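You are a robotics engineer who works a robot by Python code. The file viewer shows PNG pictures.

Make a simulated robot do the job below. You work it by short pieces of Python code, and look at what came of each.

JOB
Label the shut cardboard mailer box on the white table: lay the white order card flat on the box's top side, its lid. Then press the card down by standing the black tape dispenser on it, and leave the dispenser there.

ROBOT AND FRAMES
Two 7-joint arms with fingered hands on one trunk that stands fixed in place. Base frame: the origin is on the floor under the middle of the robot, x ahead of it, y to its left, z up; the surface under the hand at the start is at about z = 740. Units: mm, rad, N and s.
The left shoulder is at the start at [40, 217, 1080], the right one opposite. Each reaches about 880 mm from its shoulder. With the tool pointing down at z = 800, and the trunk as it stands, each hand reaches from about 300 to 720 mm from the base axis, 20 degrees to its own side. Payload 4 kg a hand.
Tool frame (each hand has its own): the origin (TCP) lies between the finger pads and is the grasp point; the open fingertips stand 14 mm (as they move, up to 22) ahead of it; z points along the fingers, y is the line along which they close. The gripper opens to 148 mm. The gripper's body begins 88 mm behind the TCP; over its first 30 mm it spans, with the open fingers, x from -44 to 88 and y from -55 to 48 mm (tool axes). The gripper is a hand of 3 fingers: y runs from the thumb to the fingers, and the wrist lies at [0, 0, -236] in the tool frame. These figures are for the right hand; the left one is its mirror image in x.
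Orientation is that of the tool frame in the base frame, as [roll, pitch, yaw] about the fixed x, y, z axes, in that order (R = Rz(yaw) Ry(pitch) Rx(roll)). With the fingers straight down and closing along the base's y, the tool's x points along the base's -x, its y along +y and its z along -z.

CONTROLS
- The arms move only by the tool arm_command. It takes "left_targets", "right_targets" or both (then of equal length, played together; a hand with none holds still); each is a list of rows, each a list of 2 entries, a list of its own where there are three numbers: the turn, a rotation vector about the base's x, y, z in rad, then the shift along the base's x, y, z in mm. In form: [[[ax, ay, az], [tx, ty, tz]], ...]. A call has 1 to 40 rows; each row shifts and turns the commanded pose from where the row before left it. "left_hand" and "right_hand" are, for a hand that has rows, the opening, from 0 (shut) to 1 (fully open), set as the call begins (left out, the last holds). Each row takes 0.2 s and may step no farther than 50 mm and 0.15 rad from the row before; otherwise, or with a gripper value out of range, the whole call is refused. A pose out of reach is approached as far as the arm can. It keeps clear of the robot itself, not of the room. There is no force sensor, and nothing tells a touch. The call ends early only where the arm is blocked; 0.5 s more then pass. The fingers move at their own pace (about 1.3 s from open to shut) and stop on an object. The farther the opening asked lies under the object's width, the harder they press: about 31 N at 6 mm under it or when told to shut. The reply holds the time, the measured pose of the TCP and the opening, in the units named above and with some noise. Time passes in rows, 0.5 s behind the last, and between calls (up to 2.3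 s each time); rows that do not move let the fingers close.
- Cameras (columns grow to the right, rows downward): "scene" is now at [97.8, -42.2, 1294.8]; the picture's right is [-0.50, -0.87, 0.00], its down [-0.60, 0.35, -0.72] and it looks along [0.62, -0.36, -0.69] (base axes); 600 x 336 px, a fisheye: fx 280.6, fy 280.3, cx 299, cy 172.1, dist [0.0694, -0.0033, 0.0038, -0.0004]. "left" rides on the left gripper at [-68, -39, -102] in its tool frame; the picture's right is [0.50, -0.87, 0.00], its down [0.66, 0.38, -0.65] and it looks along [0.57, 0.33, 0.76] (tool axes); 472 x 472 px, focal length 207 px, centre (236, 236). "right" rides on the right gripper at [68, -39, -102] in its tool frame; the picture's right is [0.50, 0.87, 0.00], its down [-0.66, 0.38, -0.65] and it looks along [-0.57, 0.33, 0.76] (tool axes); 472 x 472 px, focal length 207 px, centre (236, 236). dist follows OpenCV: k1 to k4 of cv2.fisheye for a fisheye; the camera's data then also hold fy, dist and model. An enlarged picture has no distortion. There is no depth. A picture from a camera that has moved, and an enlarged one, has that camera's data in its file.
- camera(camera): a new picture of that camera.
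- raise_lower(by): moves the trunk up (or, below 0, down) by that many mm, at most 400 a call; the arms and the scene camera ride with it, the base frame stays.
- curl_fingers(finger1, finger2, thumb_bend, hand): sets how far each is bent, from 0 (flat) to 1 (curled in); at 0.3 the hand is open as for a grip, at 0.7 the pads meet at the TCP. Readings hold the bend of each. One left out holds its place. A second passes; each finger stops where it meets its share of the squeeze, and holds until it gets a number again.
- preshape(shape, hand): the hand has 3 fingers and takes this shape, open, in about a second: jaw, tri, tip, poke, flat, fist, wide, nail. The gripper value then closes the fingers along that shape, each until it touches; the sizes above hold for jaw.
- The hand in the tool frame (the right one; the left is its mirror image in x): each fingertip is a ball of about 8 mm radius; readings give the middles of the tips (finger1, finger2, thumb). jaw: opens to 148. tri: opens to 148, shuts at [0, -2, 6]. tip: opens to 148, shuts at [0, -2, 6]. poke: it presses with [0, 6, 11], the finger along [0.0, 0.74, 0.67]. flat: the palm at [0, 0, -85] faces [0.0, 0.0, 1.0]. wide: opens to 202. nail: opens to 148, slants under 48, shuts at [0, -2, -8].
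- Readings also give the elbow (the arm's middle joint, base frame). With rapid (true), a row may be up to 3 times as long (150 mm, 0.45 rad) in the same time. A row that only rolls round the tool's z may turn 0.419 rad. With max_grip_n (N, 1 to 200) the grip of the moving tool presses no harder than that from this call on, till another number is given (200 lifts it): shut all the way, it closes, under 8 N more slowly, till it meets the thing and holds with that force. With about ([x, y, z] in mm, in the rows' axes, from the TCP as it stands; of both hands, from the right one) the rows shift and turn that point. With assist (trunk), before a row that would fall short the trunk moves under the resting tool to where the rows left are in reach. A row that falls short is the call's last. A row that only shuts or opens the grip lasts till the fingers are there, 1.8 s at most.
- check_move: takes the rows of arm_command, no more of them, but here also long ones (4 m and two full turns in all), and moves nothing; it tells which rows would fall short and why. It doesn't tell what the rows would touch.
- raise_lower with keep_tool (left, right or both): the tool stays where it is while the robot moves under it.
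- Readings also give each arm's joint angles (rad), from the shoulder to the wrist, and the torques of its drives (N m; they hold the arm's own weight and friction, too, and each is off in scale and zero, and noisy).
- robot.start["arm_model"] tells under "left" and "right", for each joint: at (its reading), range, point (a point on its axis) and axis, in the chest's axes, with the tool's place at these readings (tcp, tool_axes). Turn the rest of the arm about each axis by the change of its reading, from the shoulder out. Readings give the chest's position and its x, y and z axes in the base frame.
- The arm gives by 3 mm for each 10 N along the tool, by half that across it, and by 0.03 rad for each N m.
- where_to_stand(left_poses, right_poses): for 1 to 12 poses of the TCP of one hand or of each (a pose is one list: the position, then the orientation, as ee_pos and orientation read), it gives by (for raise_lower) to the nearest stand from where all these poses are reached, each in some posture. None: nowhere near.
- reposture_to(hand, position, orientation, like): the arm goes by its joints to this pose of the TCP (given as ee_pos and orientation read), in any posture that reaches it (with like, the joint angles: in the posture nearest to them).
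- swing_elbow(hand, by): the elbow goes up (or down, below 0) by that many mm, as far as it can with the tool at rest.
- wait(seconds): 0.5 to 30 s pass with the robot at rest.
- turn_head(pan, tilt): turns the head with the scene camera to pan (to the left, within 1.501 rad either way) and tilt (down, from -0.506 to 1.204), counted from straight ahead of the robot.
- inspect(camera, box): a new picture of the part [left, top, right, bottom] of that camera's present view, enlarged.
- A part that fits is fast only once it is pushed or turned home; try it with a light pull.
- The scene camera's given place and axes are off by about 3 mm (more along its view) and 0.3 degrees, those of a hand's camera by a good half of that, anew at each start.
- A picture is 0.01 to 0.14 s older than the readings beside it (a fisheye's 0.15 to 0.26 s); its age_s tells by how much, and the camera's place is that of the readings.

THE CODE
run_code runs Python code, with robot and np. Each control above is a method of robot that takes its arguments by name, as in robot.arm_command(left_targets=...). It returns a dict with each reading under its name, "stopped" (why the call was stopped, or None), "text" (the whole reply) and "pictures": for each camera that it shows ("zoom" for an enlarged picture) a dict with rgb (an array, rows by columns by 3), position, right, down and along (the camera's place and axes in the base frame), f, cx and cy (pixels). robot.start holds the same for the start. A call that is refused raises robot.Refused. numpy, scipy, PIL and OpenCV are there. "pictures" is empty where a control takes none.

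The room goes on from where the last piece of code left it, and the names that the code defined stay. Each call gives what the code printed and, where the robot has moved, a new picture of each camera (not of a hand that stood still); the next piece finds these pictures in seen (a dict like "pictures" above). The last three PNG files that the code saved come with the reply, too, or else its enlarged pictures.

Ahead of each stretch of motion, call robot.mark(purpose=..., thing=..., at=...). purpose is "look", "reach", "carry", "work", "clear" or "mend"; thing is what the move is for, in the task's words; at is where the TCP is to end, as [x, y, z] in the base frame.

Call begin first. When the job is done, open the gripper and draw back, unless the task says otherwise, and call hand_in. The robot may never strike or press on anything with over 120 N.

Request:
begin()

```text
The code runs in /workdir/runs/start0.
clock: 0.0
left_ee_pos: [451.2, -32.5, 993.7]
left_orientation: [3.14, 0.0, 3.141]
left_grip_width: 148.0
left_shape: jaw
left_bend: [0.3, 0.3, 0.3]
left_fingertips: [[-70.5, 40.8, 6.4], [71.1, 41.4, 6.1], [0.6, -81.9, 6.3]]
left_joint angles: [1.986, 0.143, -1.649, 1.58, -1.766, 1.883, -0.757]
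left_joint torques: [18.57, 1.71, 4.48, -1.05, 0.11, 0.05, -0.02]
left_elbow: [375.9, 237.2, 1226.8]
right_ee_pos: [473.7, -410.6, 933.3]
right_orientation: [3.142, -0.001, -3.141]
right_grip_width: 147.8
right_shape: jaw
right_bend: [0.3, 0.3, 0.3]
right_fingertips: [[70.4, 41.6, 6.4], [-70.7, 40.8, 5.9], [-0.6, -82.0, 5.8]]
right_joint angles: [1.578, -0.257, 1.276, 1.682, 0.642, 2.374, -0.752]
right_joint torques: [17.52, 0.99, -6.13, -1.51, -0.51, -0.04, 0.09]
right_elbow: [397.6, -152.5, 1092.4]
trunk travel left (down, up): [-250.0, 256.0]
chest position: [6.0, -1.2, 1079.6]
chest axes: [[1.0, 0.0002, -0.005], [-0.0002, 1.0, 0.0007], [0.005, -0.0007, 1.0]]
head pan, tilt: [-0.525, 0.761]
at 0 s; pictures: scene, right, left
```

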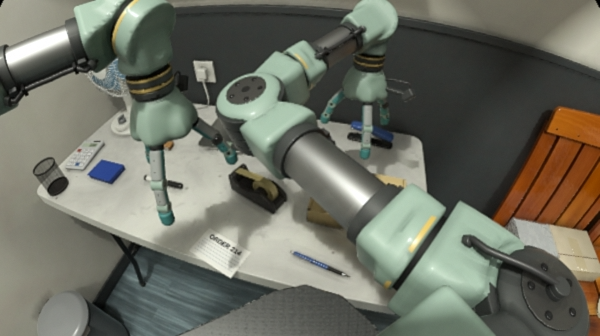

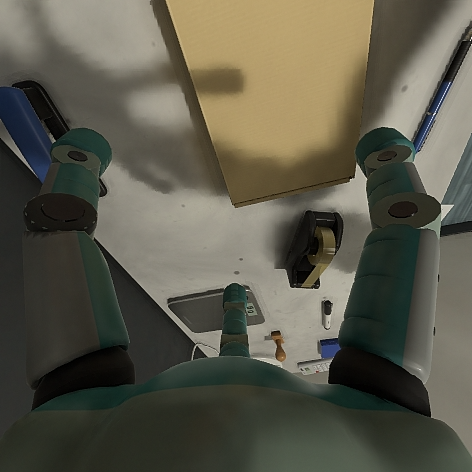

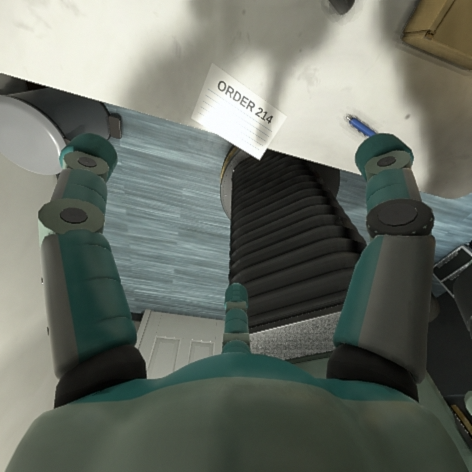

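```python
import numpy as np, cv2
from PIL import Image
S=robot.start
print(S.keys())
for k,p in S['pictures'].items():
    print(k,{a:(b if a!='rgb' else b.shape) for a,b in p.items()})
print(S['arm_model'])
z1=robot.inspect(camera='scene',box=[170,215,290,295])
z2=robot.inspect(camera='scene',box=[210,140,330,230])
z3=robot.inspect(camera='left',box=[170,50,300,180])
print(z1['text'])
```

```text
dict_keys(['stopped', 'text', 'clock', 'left_ee_pos', 'left_orientation', 'left_grip_width', 'left_shape', 'left_bend', 'left_fingertips', 'left_joint angles', 'left_joint torques', 'left_elbow', 'right_ee_pos', 'right_orientation', 'right_grip_width', 'right_shape', 'right_bend', 'right_fingertips', 'right_joint angles', 'right_joint torques', 'right_elbow', 'trunk travel left (down, up)', 'chest position', 'chest axes', 'head pan, tilt', 'pictures', 'arm_model'])
scene {'position': array([  97.8,  -42.2, 1294.8]), 'right': array([-0.5006, -0.8657,  0.0019]), 'down': array([-0.6002,  0.3455, -0.7214]), 'along': array([ 0.6238, -0.3622, -0.6925]), 'f': 280.6, 'cx': 299.0, 'cy': 172.1, 'fy': 280.3, 'dist': array([ 0.0694, -0.0033,  0.0038, -0.0004]), 'model': 'fisheye', 'age_s': 0.2, 'rgb': (336, 600, 3)}
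right {'position': array([ 406. , -449.8, 1037.4]), 'right': array([-5.009e-01,  8.655e-01,  7.000e-04]), 'down': array([0.6547, 0.3785, 0.6543]), 'along': array([ 0.566 ,  0.3282, -0.7562]), 'f': 207.4, 'cx': 236.0, 'cy': 236.0, 'age_s': 0.032, 'rgb': (472, 472, 3)}
left {'position': array([ 519.3,  -72.1, 1097. ]), 'right': array([-4.983e-01, -8.670e-01,  2.000e-04]), 'down': array([-0.6554,  0.3768,  0.6546]), 'along': array([-0.5676,  0.326 , -0.7561]), 'f': 207.4, 'cx': 236.0, 'cy': 236.0, 'age_s': 0.014, 'rgb': (472, 472, 3)}
{'left': {'at': [1.98601, 0.14347, -1.64934, 1.57987, -1.76697, 1.88391, -0.75677], 'range': [[-1.15192, 2.96706], [-0.40143, 2.56563], [-2.56563, 2.56563], [0.03491, 2.51327], [-2.86234, 2.86234], [-2.86234, 2.86234], [-3.00197, 3.00197]], 'point': [[34.6, 147.2, 0.9], [34.6, 217.3, 0.8], [133.7, 233.0, 45.1], [369.5, 240.0, 147.9], [410.4, 156.2, 158.6], [439.5, -30.4, 155.5], [440.0, -30.5, 100.5]], 'axis': [[0.0, -1.0, 0.0007], [-0.408, 0.0007, 0.913], [-0.9036, -0.1432, -0.4037], [0.3965, 0.077, -0.9148], [-0.1539, 0.988, 0.0165], [0.6248, 0.5951, 0.5054], [-0.0095, 0.0013, 1.0]], 'slides': [False, False, False, False, False, False, False], 'tcp': [441.7, -30.7, -80.2], 'tool_axes': [[-1.0, 0.0, -0.0095], [0.0, 1.0, -0.0013], [0.0095, -0.0013, -1.0]]}, 'right': {'at': [1.57778, -0.25639, 1.27601, 1.6832, 0.64298, 2.37347, -0.75276], 'range': [[-1.15192, 2.96706], [-0.40143, 2.56563], [-2.56563, 2.56563], [0.03491, 2.51327], [-2.86234, 2.86234], [-2.86234, 2.86234], [-3.00197, 3.00197]], 'point': [[34.6, -145.6, 1.1], [34.6, -215.8, 1.2], [140.6, -188.0, 2.4], [395.1, -151.0, 14.1], [436.3, -230.8, 41.3], [460.7, -409.8, 96.3], [461.2, -409.9, 41.3]], 'axis': [[0.0, -1.0, 0.0007], [0.0119, -0.0007, -0.9999], [0.9672, 0.2536, 0.0113], [0.0851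, -0.2817, -0.9557], [0.1293, -0.948, 0.291], [0.6366, -0.5924, -0.4938], [0.0094, -0.0007, -1.0]], 'slides': [False, False, False, False, False, False, False], 'tcp': [462.9, -410.0, -139.4], 'tool_axes': [[-1.0, 0.0001, -0.0094], [0.0001, 1.0, -0.0007], [0.0094, -0.0007, -1.0]]}}
4.42 times; it has an f, cx and cy of its own
at 0 s; pictures: 002_zoom.png, 003_zoom.png, 004_zoom.png
```

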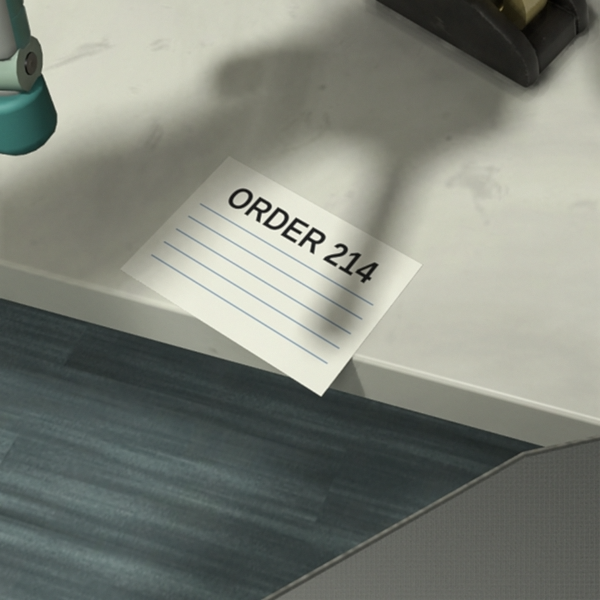

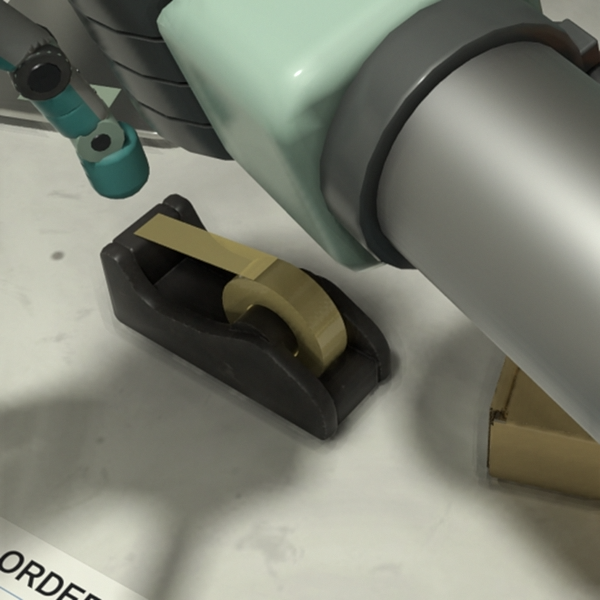

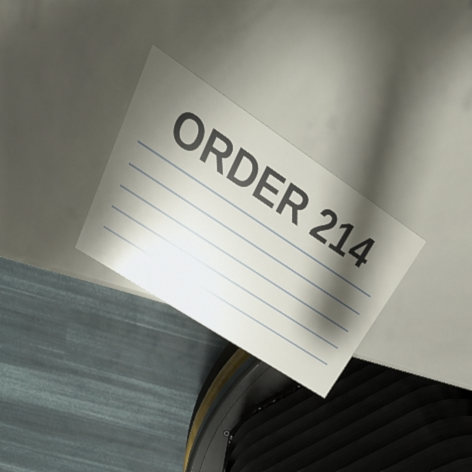

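```python
def ray(p,u,v):
    x=(u-p['cx'])/p['f']; y=(v-p['cy'])/p.get('fy',p['f'])
    if p.get('model')=='fisheye':
        q=cv2.fisheye.undistortPoints(np.array([[[x,y]]],float),np.eye(3),np.array(p['dist'],float))[0,0]; x,y=q
    d=np.array(p['right'])*x+np.array(p['down'])*y+np.array(p['along'])
    return np.array(p['position'],float),d/np.linalg.norm(d)
def onz(p,u,v,z):
    o,d=ray(p,u,v); return o+d*(z-o[2])/d[2]
def tri(*obs):
    A=np.zeros((3,3));b=np.zeros(3);rs=[]
    for p,u,v in obs:
        o,d=ray(p,u,v);M=np.eye(3)-np.outer(d,d);A+=M;b+=M@o;rs.append((o,M))
    X=np.linalg.solve(A,b)
    return X.round(1),[round(float(np.linalg.norm(M@(X-o))),1) for o,M in rs]
def proj(p,X):
    d=np.array(X,float)-p['position']
    c=np.array([d@p['right'],d@p['down'],d@p['along']])
    x,y=c[0]/c[2],c[1]/c[2]
    if p.get('model')=='fisheye':
        r=np.hypot(x,y);th=np.arctan2(np.hypot(c[0],c[1]),c[2]);k=p['dist']
        td=th*(1+k[0]*th**2+k[1]*th**4+k[2]*th**6+k[3]*th**8)
        n=np.hypot(c[0],c[1]); x,y=c[0]/n*td,c[1]/n*td
    return np.array([p['cx']+p['f']*x,p['cy']+p.get('fy',p['f'])*y])
np.set_printoptions(suppress=True,precision=3,linewidth=150)
Z1=z1['pictures']['zoom'];Z2=z2['pictures']['zoom'];Z3=z3['pictures']['zoom']
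print({a:b for a,b in Z1.items() if a!='rgb'})
cs=[(229,155),(421,263),(322,396),(121,269)]
cl=[(153,45),(426,241),(326,398),(76,247)]
for a,b in zip(cs,cl):
    print(tri((Z1,*a),(Z3,*b)),onz(Z1,*a,740),onz(Z3,*b,740))
for a in [(0,263),(140,302),(360,358),(599,420)]: print('edge',onz(Z1,*a,740))
for a in [(0,257),(160,298),(355,357),(471,391)]: print('edgeL',onz(Z3,*a,740))
z4=robot.inspect(camera='right',box=[150,0,390,240]);Z4=z4['pictures']['zoom']
z5=robot.inspect(camera='right',box=[260,190,370,300]);Z5=z5['pictures']['zoom']
z6=robot.inspect(camera='scene',box=[290,110,440,260]);Z6=z6['pictures']['zoom']
```

```text
{'position': array([  97.8,  -42.2, 1294.8]), 'right': array([-0.501, -0.866,  0.002]), 'down': array([-0.6  ,  0.345, -0.721]), 'along': array([ 0.624, -0.362, -0.693]), 'f': 1241.2, 'cx': 639.8, 'cy': -100.8, 'age_s': 0.2}
(array([529.4, -43.9, 749.4]), [1.2, 1.2]) [536.595 -45.149 740.   ] [529.81  -41.911 740.   ]
(array([ 422.6, -106.3,  746.9]), [1.5, 1.5]) [ 426.727 -108.661  740.   ] [ 420.761 -105.481  740.   ]
(array([384.2, -42.3, 745.7]), [1.1, 1.1]) [386.996 -43.474 740.   ] [382.04  -40.693 740.   ]
(array([492.4,  20.2, 747.3]), [0.6, 0.6]) [497.437  20.465 740.   ] [491.94   22.817 740.   ]
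edge [530.594  71.411 740.   ]
edge [475.054  16.739 740.   ]
edge [395.433 -64.943 740.   ]
edge [ 314.32  -147.431  740.   ]
edgeL [504.989  53.047 740.   ]
edgeL [457.895   3.253 740.   ]
edgeL [392.479 -60.412 740.   ]
edgeL [ 350.886 -101.547  740.   ]
at 0 s; pictures: 005_zoom.png, 006_zoom.png, 007_zoom.png
```

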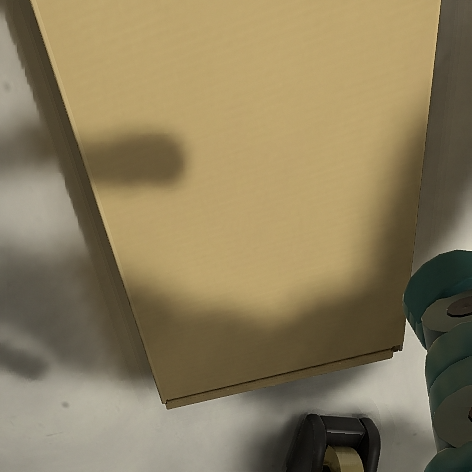

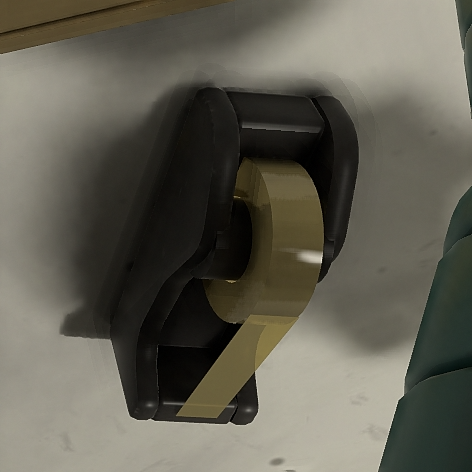

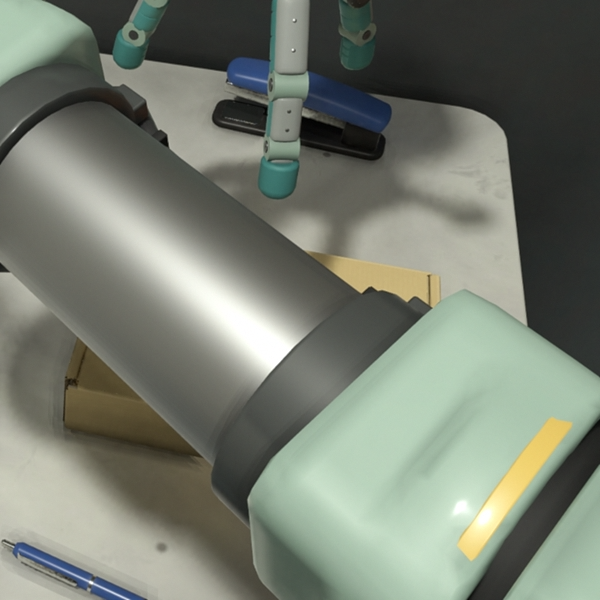

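```python
P=S['pictures']
print('box near-left top',tri((Z2,490,412),(Z4,403,350)))
print('box near-left bottom',onz(Z2,488,480,746),onz(Z6,65,427,746))
for z in (785,790,795):
    print(z,'NL',onz(Z2,490,412,z),onz(Z4,403,350,z),'FL',onz(Z4,165,406,z),'FR',onz(Z6,439,276,z),'far edge',onz(Z4,30,0,z),onz(Z6,313,252,z),'near edge',onz(Z4,441,0,z))
print('tape end',tri((Z2,135,232),(Z5,218,418)),tri((Z2,160,214),(Z5,177,415)))
print('disp bottom',onz(Z2,116,318,746),onz(Z2,328,440,746),onz(Z2,389,378,746),onz(Z5,111,337,746),onz(Z5,197,92,746))
print('pen',onz(P['scene'],291,252,750),onz(P['scene'],349,276,750))
z7=robot.inspect(camera='scene',box=[120,130,220,230]);Z7=z7['pictures']['zoom']
z8=robot.inspect(camera='left',box=[330,110,450,230]);Z8=z8['pictures']['zoom']
z9=robot.inspect(camera='left',box=[380,0,472,92]);Z9=z9['pictures']['zoom']
```

```text
box near-left top (array([ 432.7, -261.7,  793.6]), [2.1, 2.1])
box near-left bottom [ 431.275 -259.127  746.   ] [ 433.666 -261.359  746.   ]
785 NL [ 440.79  -264.996  785.   ] [ 431.679 -256.584  785.   ] FL [ 547.962 -370.887  785.   ] FR [ 389.146 -539.687  785.   ] far edge [ 404.616 -516.685  785.   ] [ 451.699 -479.366  785.   ] near edge [ 319.69  -369.974  785.   ]
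790 NL [ 437.426 -262.811  790.   ] [ 431.17  -260.411  790.   ] FL [ 545.15  -372.451  790.   ] FR [ 386.288 -534.808  790.   ] far edge [ 404.644 -515.36   790.   ] [ 448.228 -475.079  790.   ] near edge [ 321.4   -371.556  790.   ]
795 NL [ 434.062 -260.625  795.   ] [ 430.662 -264.239  795.   ] FL [ 542.338 -374.014  795.   ] FR [ 383.431 -529.929  795.   ] far edge [ 404.671 -514.035  795.   ] [ 444.757 -470.791  795.   ] near edge [ 323.11  -373.137  795.   ]
tape end (array([ 623.7, -158.5,  802.3]), [0.6, 0.6]) (array([ 631.5, -175.2,  801.5]), [0.3, 0.3])
disp bottom [ 625.267 -138.496  746.   ] [ 492.471 -201.986  746.   ] [ 512.926 -247.854  746.   ] [ 650.512 -184.107  746.   ] [ 517.728 -248.706  746.   ]
pen [ 377.513 -184.8    750.   ] [ 264.491 -260.55   750.   ]
at 0 s; pictures: 008_zoom.png, 009_zoom.png, 010_zoom.png
```

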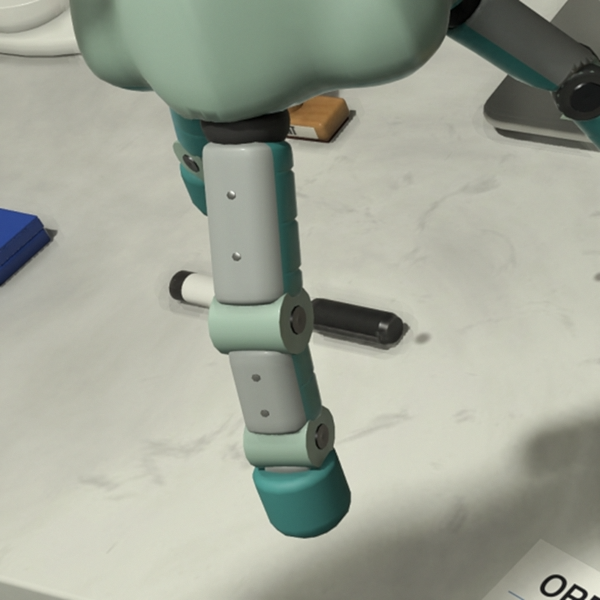

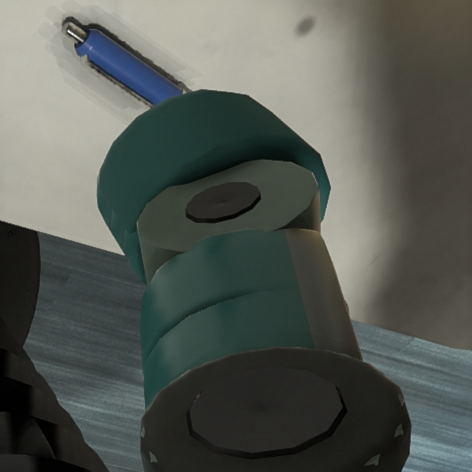

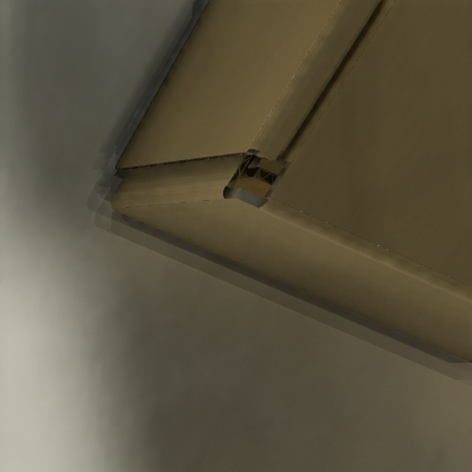

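```python
from scipy.spatial.transform import Rotation as Rot
def RofE(e): return Rot.from_euler('xyz',e).as_matrix()
def tips(r,h):
    R=RofE(r[h+'_orientation']);return np.array(r[h+'_ee_pos'])+np.array(r[h+'_fingertips'])@R.T
def draw(p,pts,rad=8,name='ov.png',scale=1):
    im=p['rgb'].copy()
    if scale!=1: im=cv2.resize(im,None,fx=scale,fy=scale,interpolation=cv2.INTER_CUBIC)
    for X in pts:
        u=proj(p,X)*scale; dep=(np.array(X)-p['position'])@p['along']
        if dep<=0: continue
        cv2.circle(im,(int(round(u[0])),int(round(u[1]))),max(1,int(rad*p['f']*scale/dep)),(255,0,0),1)
        cv2.circle(im,(int(round(u[0])),int(round(u[1]))),1,(255,0,0),-1)
    Image.fromarray(im).save(name)
tl=tips(S,'left');tr=tips(S,'right');print(tl,tr)
draw(Z7,tl,name='a.png');draw(Z8,tl,name='b.png');draw(Z6,tr,name='c.png')
```

```text
[[ 521.724    8.268  987.365]
 [ 380.125    8.952  987.666]
 [ 450.551 -114.389  987.27 ]] [[ 403.269 -369.044  926.953]
 [ 544.37  -369.761  927.313]
 [ 474.343 -492.602  927.533]]
at 0 s; pictures: a.png, b.png, c.png
```

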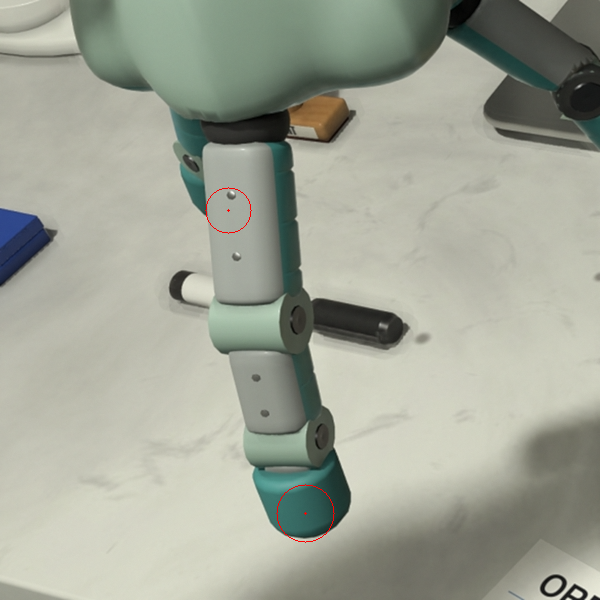

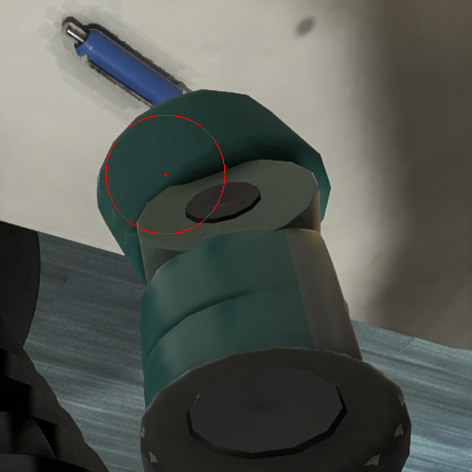

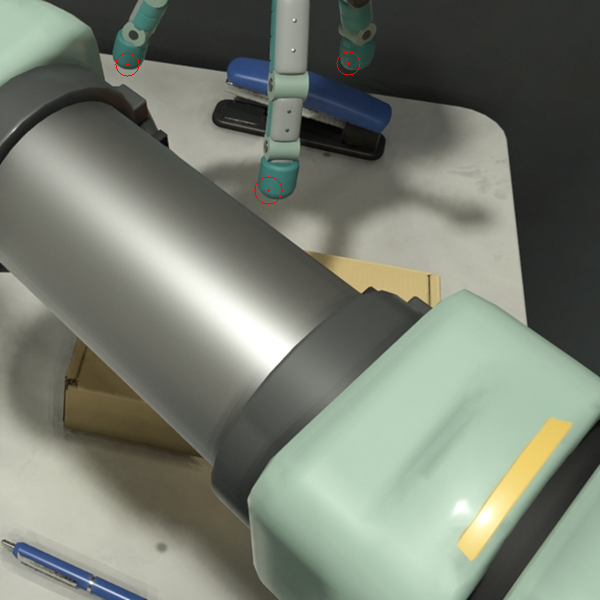

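```python
def Rpy(al,ps):
    a,p=np.radians(al),np.radians(ps)
    z=np.array([np.cos(a)*np.cos(p),np.cos(a)*np.sin(p),-np.sin(a)])
    y=np.array([-np.sin(a)*np.cos(p),-np.sin(a)*np.sin(p),-np.cos(a)])
    return np.column_stack([np.cross(y,z),y,z])
def pose(p,R): return [float(x) for x in p]+[float(x) for x in Rot.from_matrix(R).as_euler('xyz')]
for h in ('left','right'):
    for ps in (-60,-45,-30,-15):
        ps_=[pose([395,-30,748],Rpy(35,ps)),pose([385,-20,700],Rpy(35,ps)),pose([385,-375,840],Rpy(45,ps+15))]
        if h=='right': ps_+=[pose([571,-193,775],Rpy(90,-64)),pose([571,-193,870],Rpy(90,-64)),pose([408,-397,820],Rpy(90,-45))]
        try:
            r=robot.where_to_stand(**{h+'_poses':ps_}); print(h,ps,r['text'])
        except Exception as e: print(h,ps,e)
def rows_to(p0,R0,p1,R1,n):
    rv=Rot.from_matrix(R1@R0.T).as_rotvec()/n; d=(np.array(p1,float)-np.array(p0,float))/n
    return [[rv.tolist(),d.tolist()] for _ in range(n)]
for h in ('left','right'):
    for ps in (-60,-45,-30):
        r=robot.check_move(**{h+'_targets':rows_to(S[h+'_ee_pos'],RofE(S[h+'_orientation']),[385,-20,760],Rpy(35,ps),12)})
        print(h,ps,r['text'])
```

```text
left -60 by: None
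left -45 by: None
left -30 by: None
left -15 by: None
right -60 by: None
right -45 by: None
right -30 by: None
right -15 by: -200.0
left -60 left hand would fall short: row 11, 12 (row 11: joint 5 at its end (1 is at the shoulder); short by 6.0 mm and 0.035 rad; another posture of the arm reaches the last pose; with assist the robot looks for a place from which the rows are in reach)
left fingertips at the last pose, as now bent (base frame): [[436.0, 32.0, 724.0], [314.0, -39.0, 724.0], [410.0, -64.0, 825.0]]
left -45 left hand would fall short: row 9, 10, 11, 12 (row 9: joint 5 at its end (1 is at the shoulder); short by 5.0 mm and 0.017 rad; another posture of the arm reaches the last pose; with assist the robot looks for a place from which the rows are in reach)
left fingertips at the last pose, as now bent (base frame): [[421.0, 44.0, 724.0], [321.0, -56.0, 724.0], [421.0, -56.0, 825.0]]
left -30 left hand would fall short: row 9, 10, 11, 12 (row 9: joint 5 at its end (1 is at the shoulder); short by 18.0 mm and 0.105 rad; another posture of the arm reaches the last pose; with assist the robot looks for a place from which the rows are in reach)
left fingertips at the last pose, as now bent (base frame): [[404.0, 51.0, 724.0], [333.0, -72.0, 724.0], [429.0, -45.0, 825.0]]
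right -60 right hand would fall short: row 3, 4, 5, 6, 7, 8, 9, 10, 11, 12 (row 3: the arm would meet the robot's body; short by 24.0 mm and 0.052 rad; the last pose is in reach with the trunk moved by 100.0 mm; with assist the robot looks for a place from which the rows are in reach)
right fingertips at the last pose, as now bent (base frame): [[311.0, -39.0, 726.0], [434.0, 32.0, 726.0], [408.0, -64.0, 827.0]]
right -45 right hand would fall short: row 3, 4, 5, 6, 7, 8, 9, 10, 11, 12 (row 3: the arm would meet the robot's body; short by 21.0 mm and 0.052 rad; the last pose is in reach with the trunk moved by 50.0 mm; with assist the robot looks for a place from which the rows are in reach)
right fingertips at the last pose, as now bent (base frame): [[319.0, -56.0, 726.0], [419.0, 44.0, 726.0], [419.0, -56.0, 827.0]]
right -30 right hand would fall short: row 3, 4, 5, 6, 7, 8, 9, 10, 11, 12 (row 3: the arm would meet the robot's body; short by 22.0 mm and 0.07 rad; the last pose is in reach with the trunk moved by 50.0 mm; with assist the robot looks for a place from which the rows are in reach)
right fingertips at the last pose, as now bent (base frame): [[331.0, -72.0, 726.0], [402.0, 52.0, 726.0], [427.0, -45.0, 827.0]]
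at 0 s; pictures: scene
```

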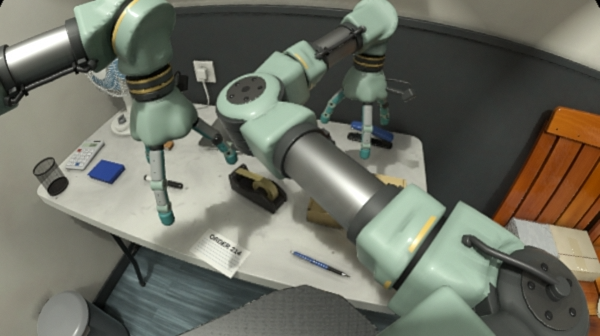

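```python
def wts(h,pl):
    try: return robot.where_to_stand(**{h+'_poses':pl})['text'].replace('by: ','')
    except Exception as e: return str(e)
import time
t=time.time()
for h in ('left','right'):
    for al in (25,35,45):
        print(h,'pinch',al,[(ps,wts(h,[pose([395,-30,748],Rpy(al,ps))])) for ps in (-75,-60,-45,-30,-15,0)])
    for al in (35,50):
        print(h,'place',al,[(ps,wts(h,[pose([385,-375,840],Rpy(al,ps))])) for ps in (-90,-75,-60,-45,-30,-15,0)])
print('disp',wts('right',[pose([571,-193,775],Rpy(90,-64))]),wts('right',[pose([571,-193,870],Rpy(90,-64))]),wts('right',[pose([408,-397,820],Rpy(90,-45))]))
print(time.time()-t)
```

```text
left pinch 25 [(-75, '0.0'), (-60, '0.0'), (-45, '0.0'), (-30, '0.0'), (-15, '0.0'), (0, 'None')]
left pinch 35 [(-75, '0.0'), (-60, '0.0'), (-45, '0.0'), (-30, '0.0'), (-15, '0.0'), (0, '0.0')]
left pinch 45 [(-75, '0.0'), (-60, '0.0'), (-45, '0.0'), (-30, '0.0'), (-15, '0.0'), (0, '0.0')]
left place 35 [(-90, '0.0'), (-75, '0.0'), (-60, '0.0'), (-45, 'None'), (-30, 'None'), (-15, 'None'), (0, 'None')]
left place 50 [(-90, '100.0'), (-75, '100.0'), (-60, 'None'), (-45, 'None'), (-30, 'None'), (-15, 'None'), (0, 'None')]
right pinch 25 [(-75, 'None'), (-60, '-200.0'), (-45, '-200.0'), (-30, '-200.0'), (-15, '-200.0'), (0, '0.0')]
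right pinch 35 [(-75, '-200.0'), (-60, '-200.0'), (-45, '-100.0'), (-30, '-200.0'), (-15, '-100.0'), (0, '0.0')]
right pinch 45 [(-75, '100.0'), (-60, '-200.0'), (-45, '100.0'), (-30, '0.0'), (-15, '0.0'), (0, '0.0')]
right place 35 [(-90, '0.0'), (-75, '0.0'), (-60, '0.0'), (-45, '100.0'), (-30, '100.0'), (-15, '100.0'), (0, '100.0')]
right place 50 [(-90, '0.0'), (-75, '0.0'), (-60, '0.0'), (-45, '100.0'), (-30, '100.0'), (-15, '100.0'), (0, '100.0')]
disp 0.0 0.0 0.0
4.7454211711883545
at 0 s; pictures: scene
```

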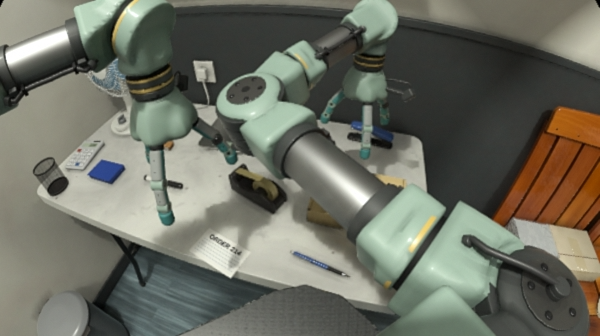

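```python
from scipy.optimize import least_squares
AM=S['arm_model'];CH=np.array(S['chest position']);CA=np.array(S['chest axes']).T
def fk(h,q,dz=0):
    m=AM[h];R=np.eye(3);t=np.zeros(3);pts=[]
    for i in range(7):
        p=np.array(m['point'][i]);a=np.array(m['axis'][i]);a=a/np.linalg.norm(a)
        pts.append(R@p+t)
        Ri=Rot.from_rotvec(a*(q[i]-m['at'][i])).as_matrix()
        t=R@(p-Ri@p)+t;R=R@Ri
    tcp=R@np.array(m['tcp'])+t;Rt=R@np.array(m['tool_axes']).T
    B=lambda x:CA@x+CH+[0,0,dz]
    return B(tcp),CA@Rt,np.array([B(x) for x in pts])
for h in AM: print(fk(h,AM[h]['at'])[0],fk(h,AM[h]['at'])[2][3])
def ik(h,p,R,q0,dz=0,w=1e-3):
    rg=np.array(AM[h]['range'])
    def f(q):
        t,Rt,_=fk(h,q,dz)
        return np.r_[(t-p)/100,Rot.from_matrix(Rt@R.T).as_rotvec()*2,w*(q-q0)]
    s=least_squares(f,np.clip(q0,rg[:,0]+1e-3,rg[:,1]-1e-3),bounds=(rg[:,0],rg[:,1]),max_nfev=60)
    return s.x,np.linalg.norm(s.fun[:6])
def postures(h,p,R,dz=0,n=25):
    rg=np.array(AM[h]['range']);out=[];rs=np.random.RandomState(0)
    for k in range(n):
        q,e=ik(h,np.array(p,float),R,rs.uniform(rg[:,0],rg[:,1]),dz)
        if e<0.01: out.append(q)
    for q in sorted(out,key=lambda q:(q[5]>0,q[2])): 
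        P_=fk(h,q,dz)[2];print(q.round(2),'elb',P_[3].round(),'wr',P_[5].round())
print('left pinch');postures('left',[395,-30,748],Rpy(35,-60))
print('left place');postures('left',[385,-375,840],Rpy(35,-60))
print('right pinch');postures('right',[395,-30,748],Rpy(40,-15))
print('right place');postures('right',[385,-375,840],Rpy(45,-15))
```

```text
[447.305 -31.756 997.17 ] [ 376.192  238.77  1225.82 ]
[ 468.285 -411.01   937.598] [ 401.201 -152.131 1091.619]
left pinch
[ 1.57  0.4  -2.42  2.27 -0.06 -0.98 -1.  ] elb [ 385.  339. 1056.] wr [298. 137. 883.]
[ 0.87  0.66 -1.52  2.27  0.57 -0.98 -2.13] elb [277. 416. 885.] wr [298. 137. 883.]
[ 0.74  0.64 -1.35  2.27  0.67 -1.04 -2.28] elb [254. 412. 856.] wr [298. 137. 883.]
[-0.02 -0.35 -0.03  2.27  1.24 -2.17  3.  ] elb [ 65.  89. 738.] wr [298. 137. 883.]
[-0.02 -0.4   0.01  2.27  2.82  2.22 -1.74] elb [ 65.  74. 744.] wr [298. 137. 883.]
left place
[ 1.32 -0.36 -1.71  1.56  0.8  -1.17 -1.64] elb [362.  61. 995.] wr [ 288. -208.  975.]
[ 1.32 -0.35 -1.7   1.56  0.8  -1.18 -1.64] elb [361.  61. 994.] wr [ 288. -208.  975.]
[ 0.99 -0.36 -1.42  1.56  0.75 -1.38 -1.98] elb [321.  60. 903.] wr [ 288. -208.  975.]
[ 0.81 -0.4  -1.26  1.56  0.68 -1.46 -2.18] elb [282.  48. 862.] wr [ 288. -208.  975.]
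right pinch
[ 0.25  0.   -1.07  2.23  0.42 -2.67 -1.1 ] elb [ 145. -192.  730.] wr [221.  17. 899.]
[ 0.24  0.   -1.06  2.23  0.4  -2.65 -1.12] elb [ 143. -191.  729.] wr [221.  17. 899.]
[ 0.06 -0.12 -0.89  2.23 -0.02 -2.26 -1.62] elb [  81. -148.  723.] wr [221.  17. 900.]
[ 0.02 -0.16 -0.85  2.23 -0.09 -2.18 -1.71] elb [  68. -138.  724.] wr [221.  17. 900.]
[-0.03 -0.2  -0.81  2.23 -0.17 -2.09 -1.82] elb [  52. -123.  726.] wr [221.  17. 900.]
[-0.06 -0.23 -0.78  2.23 -0.22 -2.03 -1.88] elb [  42. -114.  729.] wr [221.  17. 900.]
[-0.06 -0.23 -0.78  2.23 -0.22 -2.03 -1.89] elb [  42. -114.  729.] wr [221.  17. 900.]
[-0.21 -0.4  -0.64  2.23 -0.44 -1.7  -2.21] elb [ -6. -58. 754.] wr [221.  17. 900.]
[-0.21 -0.4  -0.64  2.23 -0.44 -1.7  -2.21] elb [ -6. -58. 754.] wr [221.  17. 900.]
[-0.21 -0.4  -0.64  2.23 -0.44 -1.7  -2.21] elb [ -6. -58. 754.] wr [221.  17. 900.]
[ 1.78 -0.4  -2.5   2.23 -2.82  1.9   2.5 ] elb [ 368.  -58. 1125.] wr [221.  17. 900.]
[ 1.75 -0.37 -2.47  2.23 -2.86  1.95  2.44] elb [ 373.  -68. 1118.] wr [221.  17. 900.]
[ 1.44 -0.07 -2.19  2.23  2.74  2.65  1.59] elb [ 398. -166. 1015.] wr [221.  17. 900.]
[ 0.32  0.04 -1.13  2.23  1.21  2.86 -0.28] elb [ 168. -204.  737.] wr [221.  17. 899.]
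[ 0.32  0.04 -1.13  2.23  1.21  2.86 -0.28] elb [ 168. -204.  737.] wr [221.  17. 899.]
[ 0.03 -0.15 -0.86  2.23  1.52  2.19 -0.1 ] elb [  70. -139.  723.] wr [221.  17. 899.]
right place
at 0 s; pictures: none, as the robot has not moved
```

```python
def ikfix(h,p,R,q0,q3,dz=0):
    def f(x):
        q=np.r_[x[:2],q3,x[2:]];t,Rt,_=fk(h,q,dz)
        return np.r_[(t-p)/100,Rot.from_matrix(Rt@R.T).as_rotvec()*2]
    s=least_squares(f,np.r_[q0[:2],q0[3:]],max_nfev=40,method='lm')
    return np.r_[s.x[:2],q3,s.x[2:]],np.linalg.norm(s.fun)
def fam(h,p,R,dz=0,q3s=(-2.55,-2.2,-1.9,-1.6,-1.3,-1.0)):
    for q3 in q3s:
        a,e1=ikfix(h,np.array(p,float),R,np.array([1.4,0.3,0,2.0,-2.5,1.3,-1]),q3,dz)
        b,e2=ikfix(h,np.array(p,float),R,np.array([1.4,0.3,0,2.0,0.3,-1.,-1.5]),q3,dz)
        print('  ',a.round(2),round(e1,2),b[4:].round(2),round(e2,2),'elb',fk(h,a,dz)[2][3].round())
for dz in (0,100):
  for nm,p,al,ps in [('pinch',[395,-30,748],35,-60),('pinch',[395,-30,748],35,-75),('pinch',[395,-30,748],45,-60),('place',[385,-375,840],35,-60),('place',[410,-375,840],45,-75)]:
    print(dz,nm,al,ps);fam('left',p,Rpy(al,ps),dz)
```

```text
0 pinch 35 -60
   [ 1.65  0.29 -2.55  2.27 -0.13 -1.05 -0.78] 0.0 [-0.13 -1.05 -0.78] 0.0 elb [ 396.  306. 1083.]
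   [ 1.41  0.52 -2.2   2.27  2.76  0.91 -4.96] 0.0 [ 0.1  -0.91 -1.34] 0.0 elb [ 362.  378. 1011.]
   [ 1.18  0.62 -1.9   2.27 -3.3   0.9   0.94] 0.0 [ 0.32 -0.9  -1.73] 0.0 elb [326. 406. 953.]
   [ 0.94  0.66 -1.6   2.27 -3.13  0.96  0.58] 0.0 [ 0.52 -0.96 -2.05] 0.0 elb [288. 416. 899.]
   [ 0.7   0.64 -1.3   2.27 -3.01  1.05  0.25] 0.0 [ 0.7  -1.05 -2.32] 0.0 elb [247. 410. 848.]
   [ 0.47  0.55 -1.    2.27 -2.94  1.2  -0.08] 0.0 [ 0.86 -1.2  -2.56] 0.0 elb [202. 385. 798.]
0 pinch 35 -75
   [ 1.69  0.37 -2.55  2.15 -0.55 -0.61 -0.81] 0.0 [-0.55 -0.61 -0.81] 0.0 elb [ 388.  332. 1097.]
   [ 1.47  0.57 -2.2   2.15  2.94  0.43 -5.  ] 0.0 [ 0.02 -0.43 -1.64] 0.0 elb [ 357.  394. 1029.]
   [ 1.25  0.67 -1.9   2.15 -2.83  0.49  0.61] 0.0 [ 0.56 -0.49 -2.28] 0.0 elb [326. 420. 975.]
   [ 1.02  0.7  -1.6   2.15 -2.57  0.64  0.17] 0.0 [ 0.9  -0.64 -2.65] 0.0 elb [294. 428. 923.]
   [ 0.79  0.68 -1.3   2.15 -2.47  0.83 -0.15] 0.0 [ 1.1  -0.83 -2.86] 0.0 elb [261. 423. 873.]
   [ 0.57  0.6  -1.    2.15 -2.47  1.06 -0.43] 0.0 [ 1.24 -1.06 -3.  ] 0.0 elb [224. 401. 822.]
0 pinch 45 -60
   [ 1.77  0.2  -2.55  2.28  0.09 -0.92 -0.85] 0.0 [ 0.09 -0.92 -0.85] 0.0 elb [ 400.  272. 1128.]
   [ 1.53  0.44 -2.2   2.28 -3.2   0.93  1.21] 0.0 [ 0.44 -0.93 -1.44] 0.0 elb [ 380.  350. 1048.]
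   [ 1.29  0.55 -1.9   2.28 -3.03  1.04  0.8 ] 0.0 [ 0.66 -1.04 -1.79] 0.0 elb [351. 383. 981.]
   [ 1.05  0.59 -1.6   2.28 -2.96  1.17  0.46] 0.0 [ 0.83 -1.17 -2.04] 0.0 elb [318. 394. 919.]
   [ 0.8   0.56 -1.3   2.28 -2.94  1.34  0.15] 0.0 [ 0.96 -1.34 -2.23] 0.0 elb [279. 386. 860.]
   [ 0.56  0.47 -1.    2.28 -2.98  1.54 -0.18] 0.0 [ 1.06 -1.54 -2.41] 0.0 elb [234. 359. 804.]
0 place 35 -60
   [ 3.06 -1.36 -2.55  1.56 -0.27 -0.83  1.46] 0.0 [ 0.03 -0.6   0.39] 0.0 elb [  70. -145. 1138.]
   [  1.91  -0.57  -2.2    1.56   9.67   0.75 -10.68] 0.0 [ 0.64 -0.75 -0.87] 0.0 elb [ 324.   -2. 1161.]
   [ 1.55 -0.4  -1.9   1.56 -2.9   1.01  1.21] 0.0 [ 0.79 -1.01 -1.39] 0.0 elb [ 365.   46. 1063.]
   [ 1.2  -0.35 -1.6   1.56 -3.05  1.25  0.68] 0.0 [ 0.79 -1.25 -1.77] 0.0 elb [351.  64. 960.]
   [ 0.86 -0.39 -1.3   1.56 -3.27  1.44  0.19] 0.0 [ 0.7  -1.44 -2.13] 0.0 elb [294.  52. 872.]
   [ 0.5  -0.53 -1.    1.56 -3.52  1.55 -0.32] 0.0 [ 0.53 -1.55 -2.55] 0.0 elb [201.  10. 823.]
0 place 45 -75
   [ 2.16 -0.74 -2.55  1.34 -1.22 -0.21  0.92] 0.0 [-1.22 -0.21  0.92] 0.0 elb [ 269.  -42. 1204.]
   [ 1.89 -0.51 -2.2   1.34  4.37  0.27 -5.35] 0.0 [ 1.36 -0.27 -2.07] 0.0 elb [ 338.   18. 1160.]
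   [ 1.64 -0.39 -1.9   1.34 -2.11  0.64  0.56] 0.0 [ 1.37 -0.64 -2.25] 0.0 elb [ 368.   52. 1092.]
   [ 1.37 -0.34 -1.6   1.34 -2.37  0.99  0.24] 0.0 [ 1.29 -0.99 -2.37] 0.0 elb [ 368.   65. 1014.]
   [ 1.11 -0.37 -1.3   1.34 -2.68  1.3  -0.09] 0.0 [ 1.19 -1.3  -2.5 ] 0.0 elb [340.  56. 942.]
   [ 0.86 -0.48 -1.    1.34 -3.03  1.57 -0.46] 0.0 [ 1.04 -1.57 -2.67] 0.0 elb [287.  26. 887.]
100 pinch 35 -60
   [ 1.38  0.29 -2.55  2.01 -0.32 -0.99 -0.78] 0.0 [-0.32 -0.99 -0.78] 0.0 elb [ 384.  305. 1090.]
   [ 1.17  0.5  -2.2   2.01 -0.18 -0.79 -1.3 ] 0.0 [-0.18 -0.79 -1.3 ] 0.0 elb [ 340.  369. 1034.]
   [ 0.96  0.59 -1.9   2.01 -3.48  0.71  1.03] 0.0 [ 0.03 -0.71 -1.75] 0.0 elb [296. 396. 989.]
   [ 0.74  0.62 -1.6   2.01 -3.23  0.7   0.62] 0.0 [ 0.27 -0.7  -2.16] 0.0 elb [251. 405. 947.]
   [ 0.51  0.6  -1.3   2.01 -3.02  0.75  0.21] 0.0 [ 0.52 -0.75 -2.54] 0.0 elb [204. 399. 908.]
   [ 0.3   0.52 -1.    2.01 -2.87  0.87 -0.18] 0.0 [ 0.73 -0.87 -2.87] 0.0 elb [153. 376. 870.]
100 pinch 35 -75
   [ 1.43  0.33 -2.55  1.9  -0.76 -0.61 -0.72] 0.0 [-0.76 -0.61 -0.72] 0.0 elb [ 384.  320. 1106.]
   [ 1.23  0.52 -2.2   1.9  -0.4  -0.35 -1.43] 0.0 [-0.4  -0.35 -1.43] 0.0 elb [ 344.  378. 1054.]
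   [ 1.03  0.61 -1.9   1.9  -2.98  0.31  0.67] 0.0 [ 0.32 -0.31 -2.32] 0.0 elb [ 306.  403. 1010.]
   [ 0.82  0.64 -1.6   1.9  -2.52  0.44  0.01] 0.0 [ 0.84 -0.44 -2.91] 0.0 elb [266. 411. 968.]
   [ 0.61  0.62 -1.3   1.9  -2.38  0.63 -0.38] 0.0 [ 1.08 -0.63 -3.2 ] 0.0 elb [226. 405. 927.]
   [ 0.4   0.55 -1.    1.9  -2.38  0.86 -0.67] 0.0 [ 1.22 -0.86 -3.36] 0.0 elb [183. 384. 887.]
100 pinch 45 -60
   [ 1.48  0.22 -2.55  2.05 -0.04 -0.91 -0.91] 0.0 [-0.04 -0.91 -0.91] 0.0 elb [ 397.  278. 1124.]
   [ 1.26  0.43 -2.2   2.05 -3.37  0.84  1.21] 0.0 [ 0.21 -0.84 -1.5 ] 0.0 elb [ 361.  348. 1060.]
   [ 1.05  0.53 -1.9   2.05 -3.17  0.87  0.79] 0.0 [ 0.42 -0.87 -1.9 ] 0.0 elb [ 320.  378. 1007.]
   [ 0.82  0.57 -1.6   2.05 -3.05  0.95  0.42] 0.0 [ 0.6  -0.95 -2.22] 0.0 elb [276. 388. 958.]
   [ 0.59  0.55 -1.3   2.05 -2.98  1.07  0.09] 0.0 [ 0.74 -1.07 -2.48] 0.0 elb [229. 381. 913.]
   [ 0.37  0.46 -1.    2.05 -2.97  1.22 -0.25] 0.0 [ 0.85 -1.22 -2.72] 0.0 elb [178. 356. 870.]
100 place 35 -60
   [ 1.76 -0.76 -2.55  1.41  0.36 -0.73 -0.44] 0.0 [ 0.36 -0.73 -0.44] 0.0 elb [ 294.  -47. 1204.]
   [ 1.46 -0.5  -2.2   1.41  3.21  0.86 -4.71] 0.0 [ 0.51 -0.85 -1.12] 0.0 elb [ 345.   19. 1128.]
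   [ 1.18 -0.37 -1.9   1.41 -3.11  0.98  1.05] 0.0 [ 0.55 -0.98 -1.57] 0.0 elb [ 342.   57. 1047.]
   [ 0.91 -0.32 -1.6   1.41 -3.2   1.09  0.59] 0.0 [ 0.53 -1.09 -1.97] 0.0 elb [305.  71. 972.]
   [ 0.63 -0.36 -1.3   1.41 -3.32  1.17  0.15] 0.0 [ 0.46 -1.17 -2.35] 0.0 elb [242.  61. 916.]
   [ 0.35 -0.47 -1.    1.41 -3.45  1.2  -0.28] 0.0 [ 0.35 -1.2  -2.76] 0.0 elb [164.  28. 891.]
100 place 45 -75
   [ 1.75 -0.68 -2.55  1.2  -3.26  0.13  2.49] 0.0 [-3.26  0.13  2.49] 0.0 elb [ 315.  -25. 1206.]
   [ 1.54 -0.49 -2.2   1.2   4.06  0.37 -5.39] 0.0 [ 1.11 -0.37 -2.07] 0.0 elb [ 351.   23. 1153.]
   [ 1.33 -0.39 -1.9   1.2  -2.32  0.65  0.46] 0.0 [ 1.16 -0.65 -2.35] 0.0 elb [ 356.   52. 1092.]
   [ 1.1  -0.35 -1.6   1.2  -2.52  0.91  0.12] 0.0 [ 1.1  -0.91 -2.54] 0.0 elb [ 337.   63. 1030.]
   [ 0.88 -0.38 -1.3   1.2  -2.77  1.14 -0.2 ] 0.0 [ 1.   -1.14 -2.72] 0.0 elb [299.  55. 977.]
   [ 0.66 -0.46 -1.    1.2  -3.04  1.33 -0.54] 0.0 [ 0.85 -1.33 -2.93] 0.0 elb [248.  30. 942.]
at 0 s; pictures: none, as the robot has not moved
```

```python
import re
def path_rows(p0,R0,wps):
    rows=[];p=np.array(p0,float);R=R0
    for q,Rq,n in wps:
        rows+=rows_to(p,R,q,Rq,n);p=np.array(q,float);R=Rq
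    return rows
def chk(h,r0,wps,dz=0):
    w=[(np.array(p,float)-[0,0,dz],R,n) for p,R,n in wps]
    t=robot.check_move(**{h+'_targets':path_rows(r0[h+'_ee_pos'],RofE(r0[h+'_orientation']),w)})['text']
    return t.split('\n')[0][:230]
t=time.time()
for dz in (100,150,200):
  for (a1,y1) in ((35,-60),(35,-68),(35,-75),(45,-68)):
    for (a2,y2) in ((42,-60),(42,-75)):
        print(dz,a1,y1,a2,y2,chk('left',S,[([385,-15,760],Rpy(a1,y1),10),([385,-15,700],Rpy(a1,y1),3),([390,-30,748],Rpy(a1,y1),3),([390,-40,850],Rpy(a1,y1),4),([390,-400,870],Rpy(a2,y2),12),([390,-400,835],Rpy(a2,y2),2)],dz))
print(time.time()-t)
```

```text
100 35 -60 42 -60 left hand would fall short: row 9, 10, 15, 16, 22, 23 (row 9: joint 5 at its end (1 is at the shoulder); short by 20.0 mm and 0.07 rad; no clear posture reaches the last pose from here; it does with the tool turned by [-0.227, 0.0
100 35 -60 42 -75 left hand would fall short: row 9, 10, 15, 16, 32 (row 9: joint 5 at its end (1 is at the shoulder); short by 20.0 mm and 0.07 rad; another posture of the arm reaches the last pose; with assist the robot looks for a place from whi
100 35 -68 42 -60 left hand would fall short: row 22, 23, 24, 25, 26, 27, 28, 29, 30, 31, 32 (row 22: joint 5 at its end (1 is at the shoulder); short by 20.0 mm and 0.017 rad; no clear posture reaches the last pose from here; it does with the tool
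100 35 -68 42 -75 left hand would fall short: row 23, 24, 25, 26 (row 23: joint 5 at its end (1 is at the shoulder); short by 15.0 mm and 0.0 rad; another posture of the arm reaches the last pose; with assist the robot looks for a place from which 
100 35 -75 42 -60 left hand would fall short: row 24, 25, 26, 27, 28, 29, 30, 31, 32 (row 24: joint 5 at its end (1 is at the shoulder); short by 16.0 mm and 0.017 rad; no clear posture reaches the last pose from here; it does with the tool turned 
100 35 -75 42 -75 every row is in reach
100 45 -68 42 -60 left hand would fall short: row 22, 23, 24, 25, 26, 27, 28, 29, 30, 31, 32, 33, 34 (row 22: joint 5 at its end (1 is at the shoulder); short by 7.0 mm and 0.0 rad; no clear posture reaches the last pose from here; it does with the
100 45 -68 42 -75 left hand would fall short: row 34 (row 34: the arm would meet the robot's body; short by 15.0 mm and 0.0 rad; another posture of the arm reaches the last pose; with assist the robot looks for a place from which the rows are in re
150 35 -60 42 -60 left hand would fall short: row 19, 20, 21, 22, 23, 24, 25, 26, 27, 28, 29, 30, 31, 32 (row 19: joint 5 at its end (1 is at the shoulder); short by 13.0 mm and 0.0 rad; no clear posture reaches the last pose from here; it does wit
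150 35 -60 42 -75 left hand would fall short: row 19, 20, 21, 22, 23, 24, 25, 26, 27, 28, 29, 30, 31, 32 (row 19: joint 5 at its end (1 is at the shoulder); short by 13.0 mm and 0.0 rad; the last pose is in reach with the trunk moved by -50.0 mm; w
150 35 -68 42 -60 left hand would fall short: row 22, 23, 24, 25, 26, 27, 28, 29, 30, 31, 32 (row 22: joint 5 at its end (1 is at the shoulder); short by 13.0 mm and 0.0 rad; no clear posture reaches the last pose from here; it does with the tool t
150 35 -68 42 -75 left hand would fall short: row 23, 24, 25, 26, 27, 28, 29 (row 23: joint 5 at its end (1 is at the shoulder); short by 8.0 mm and 0.0 rad; the last pose is in reach with the trunk moved by -50.0 mm; with assist the robot looks fo
150 35 -75 42 -60 left hand would fall short: row 24, 25, 26, 27, 28, 29, 30, 31, 32 (row 24: joint 5 at its end (1 is at the shoulder); short by 15.0 mm and 0.017 rad; no clear posture reaches the last pose from here; it does with the tool turned 
150 35 -75 42 -75 left hand would fall short: row 32 (row 32: the arm would meet the robot's body; short by 20.0 mm and 0.0 rad; the last pose is in reach with the trunk moved by -50.0 mm; with assist the robot looks for a place from which the rows
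150 45 -68 42 -60 left hand would fall short: row 22, 23, 24, 25, 26, 27, 28, 29, 30, 31, 32, 34 (row 22: joint 5 at its end (1 is at the shoulder); short by 28.0 mm and 0.017 rad; no clear posture reaches the last pose from here; it does with the 
150 45 -68 42 -75 left hand would fall short: row 32, 33, 34 (row 32: the arm would meet the robot's body; short by 10.0 mm and 0.0 rad; the last pose is in reach with the trunk moved by -50.0 mm; with assist the robot looks for a place from which 
200 35 -60 42 -60 left hand would fall short: row 21, 22, 23, 24, 25, 26, 27, 28, 29, 30, 31, 32 (row 21: joint 5 at its end (1 is at the shoulder); short by 27.0 mm and 0.017 rad; no clear posture reaches the last pose from here; with assist the r
200 35 -60 42 -75 left hand would fall short: row 21, 22, 23, 24, 25, 26, 27, 28, 29, 30, 31, 32 (row 21: joint 5 at its end (1 is at the shoulder); short by 25.0 mm and 0.017 rad; the last pose is in reach with the trunk moved by -100.0 mm; with a
200 35 -68 42 -60 left hand would fall short: row 23, 24, 25, 26, 27, 28, 29, 30, 31, 32 (row 23: joint 5 at its end (1 is at the shoulder); short by 26.0 mm and 0.017 rad; no clear posture reaches the last pose from here; with assist the robot loo
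200 35 -68 42 -75 left hand would fall short: row 24, 25, 26, 27, 28 (row 24: joint 5 at its end (1 is at the shoulder); short by 4.0 mm and 0.0 rad; the last pose is in reach with the trunk moved by -100.0 mm; with assist the robot looks for a pla
200 35 -75 42 -60 left hand would fall short: row 24, 25, 26, 27, 28, 29, 30, 31, 32 (row 24: joint 5 at its end (1 is at the shoulder); short by 3.0 mm and 0.0 rad; no clear posture reaches the last pose from here; with assist the robot looks for 
200 35 -75 42 -75 left hand would fall short: row 31, 32, 33, 34 (row 31: the arm would meet the robot's body; short by 9.0 mm and 0.0 rad; the last pose is in reach with the trunk moved by -100.0 mm; with assist the robot looks for a place from wh
200 45 -68 42 -60 left hand would fall short: row 22, 23, 24, 25, 26, 27, 28, 29, 30, 31, 32 (row 22: joint 5 at its end (1 is at the shoulder); short by 29.0 mm and 0.017 rad; no clear posture reaches the last pose from here; with assist the robot
200 45 -68 42 -75 left hand would fall short: row 23, 24, 25, 34 (row 23: joint 5 at its end (1 is at the shoulder); short by 16.0 mm and 0.0 rad; the last pose is in reach with the trunk moved by -100.0 mm; with assist the robot looks for a place 
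16.106858730316162
at 0 s; pictures: scene
```

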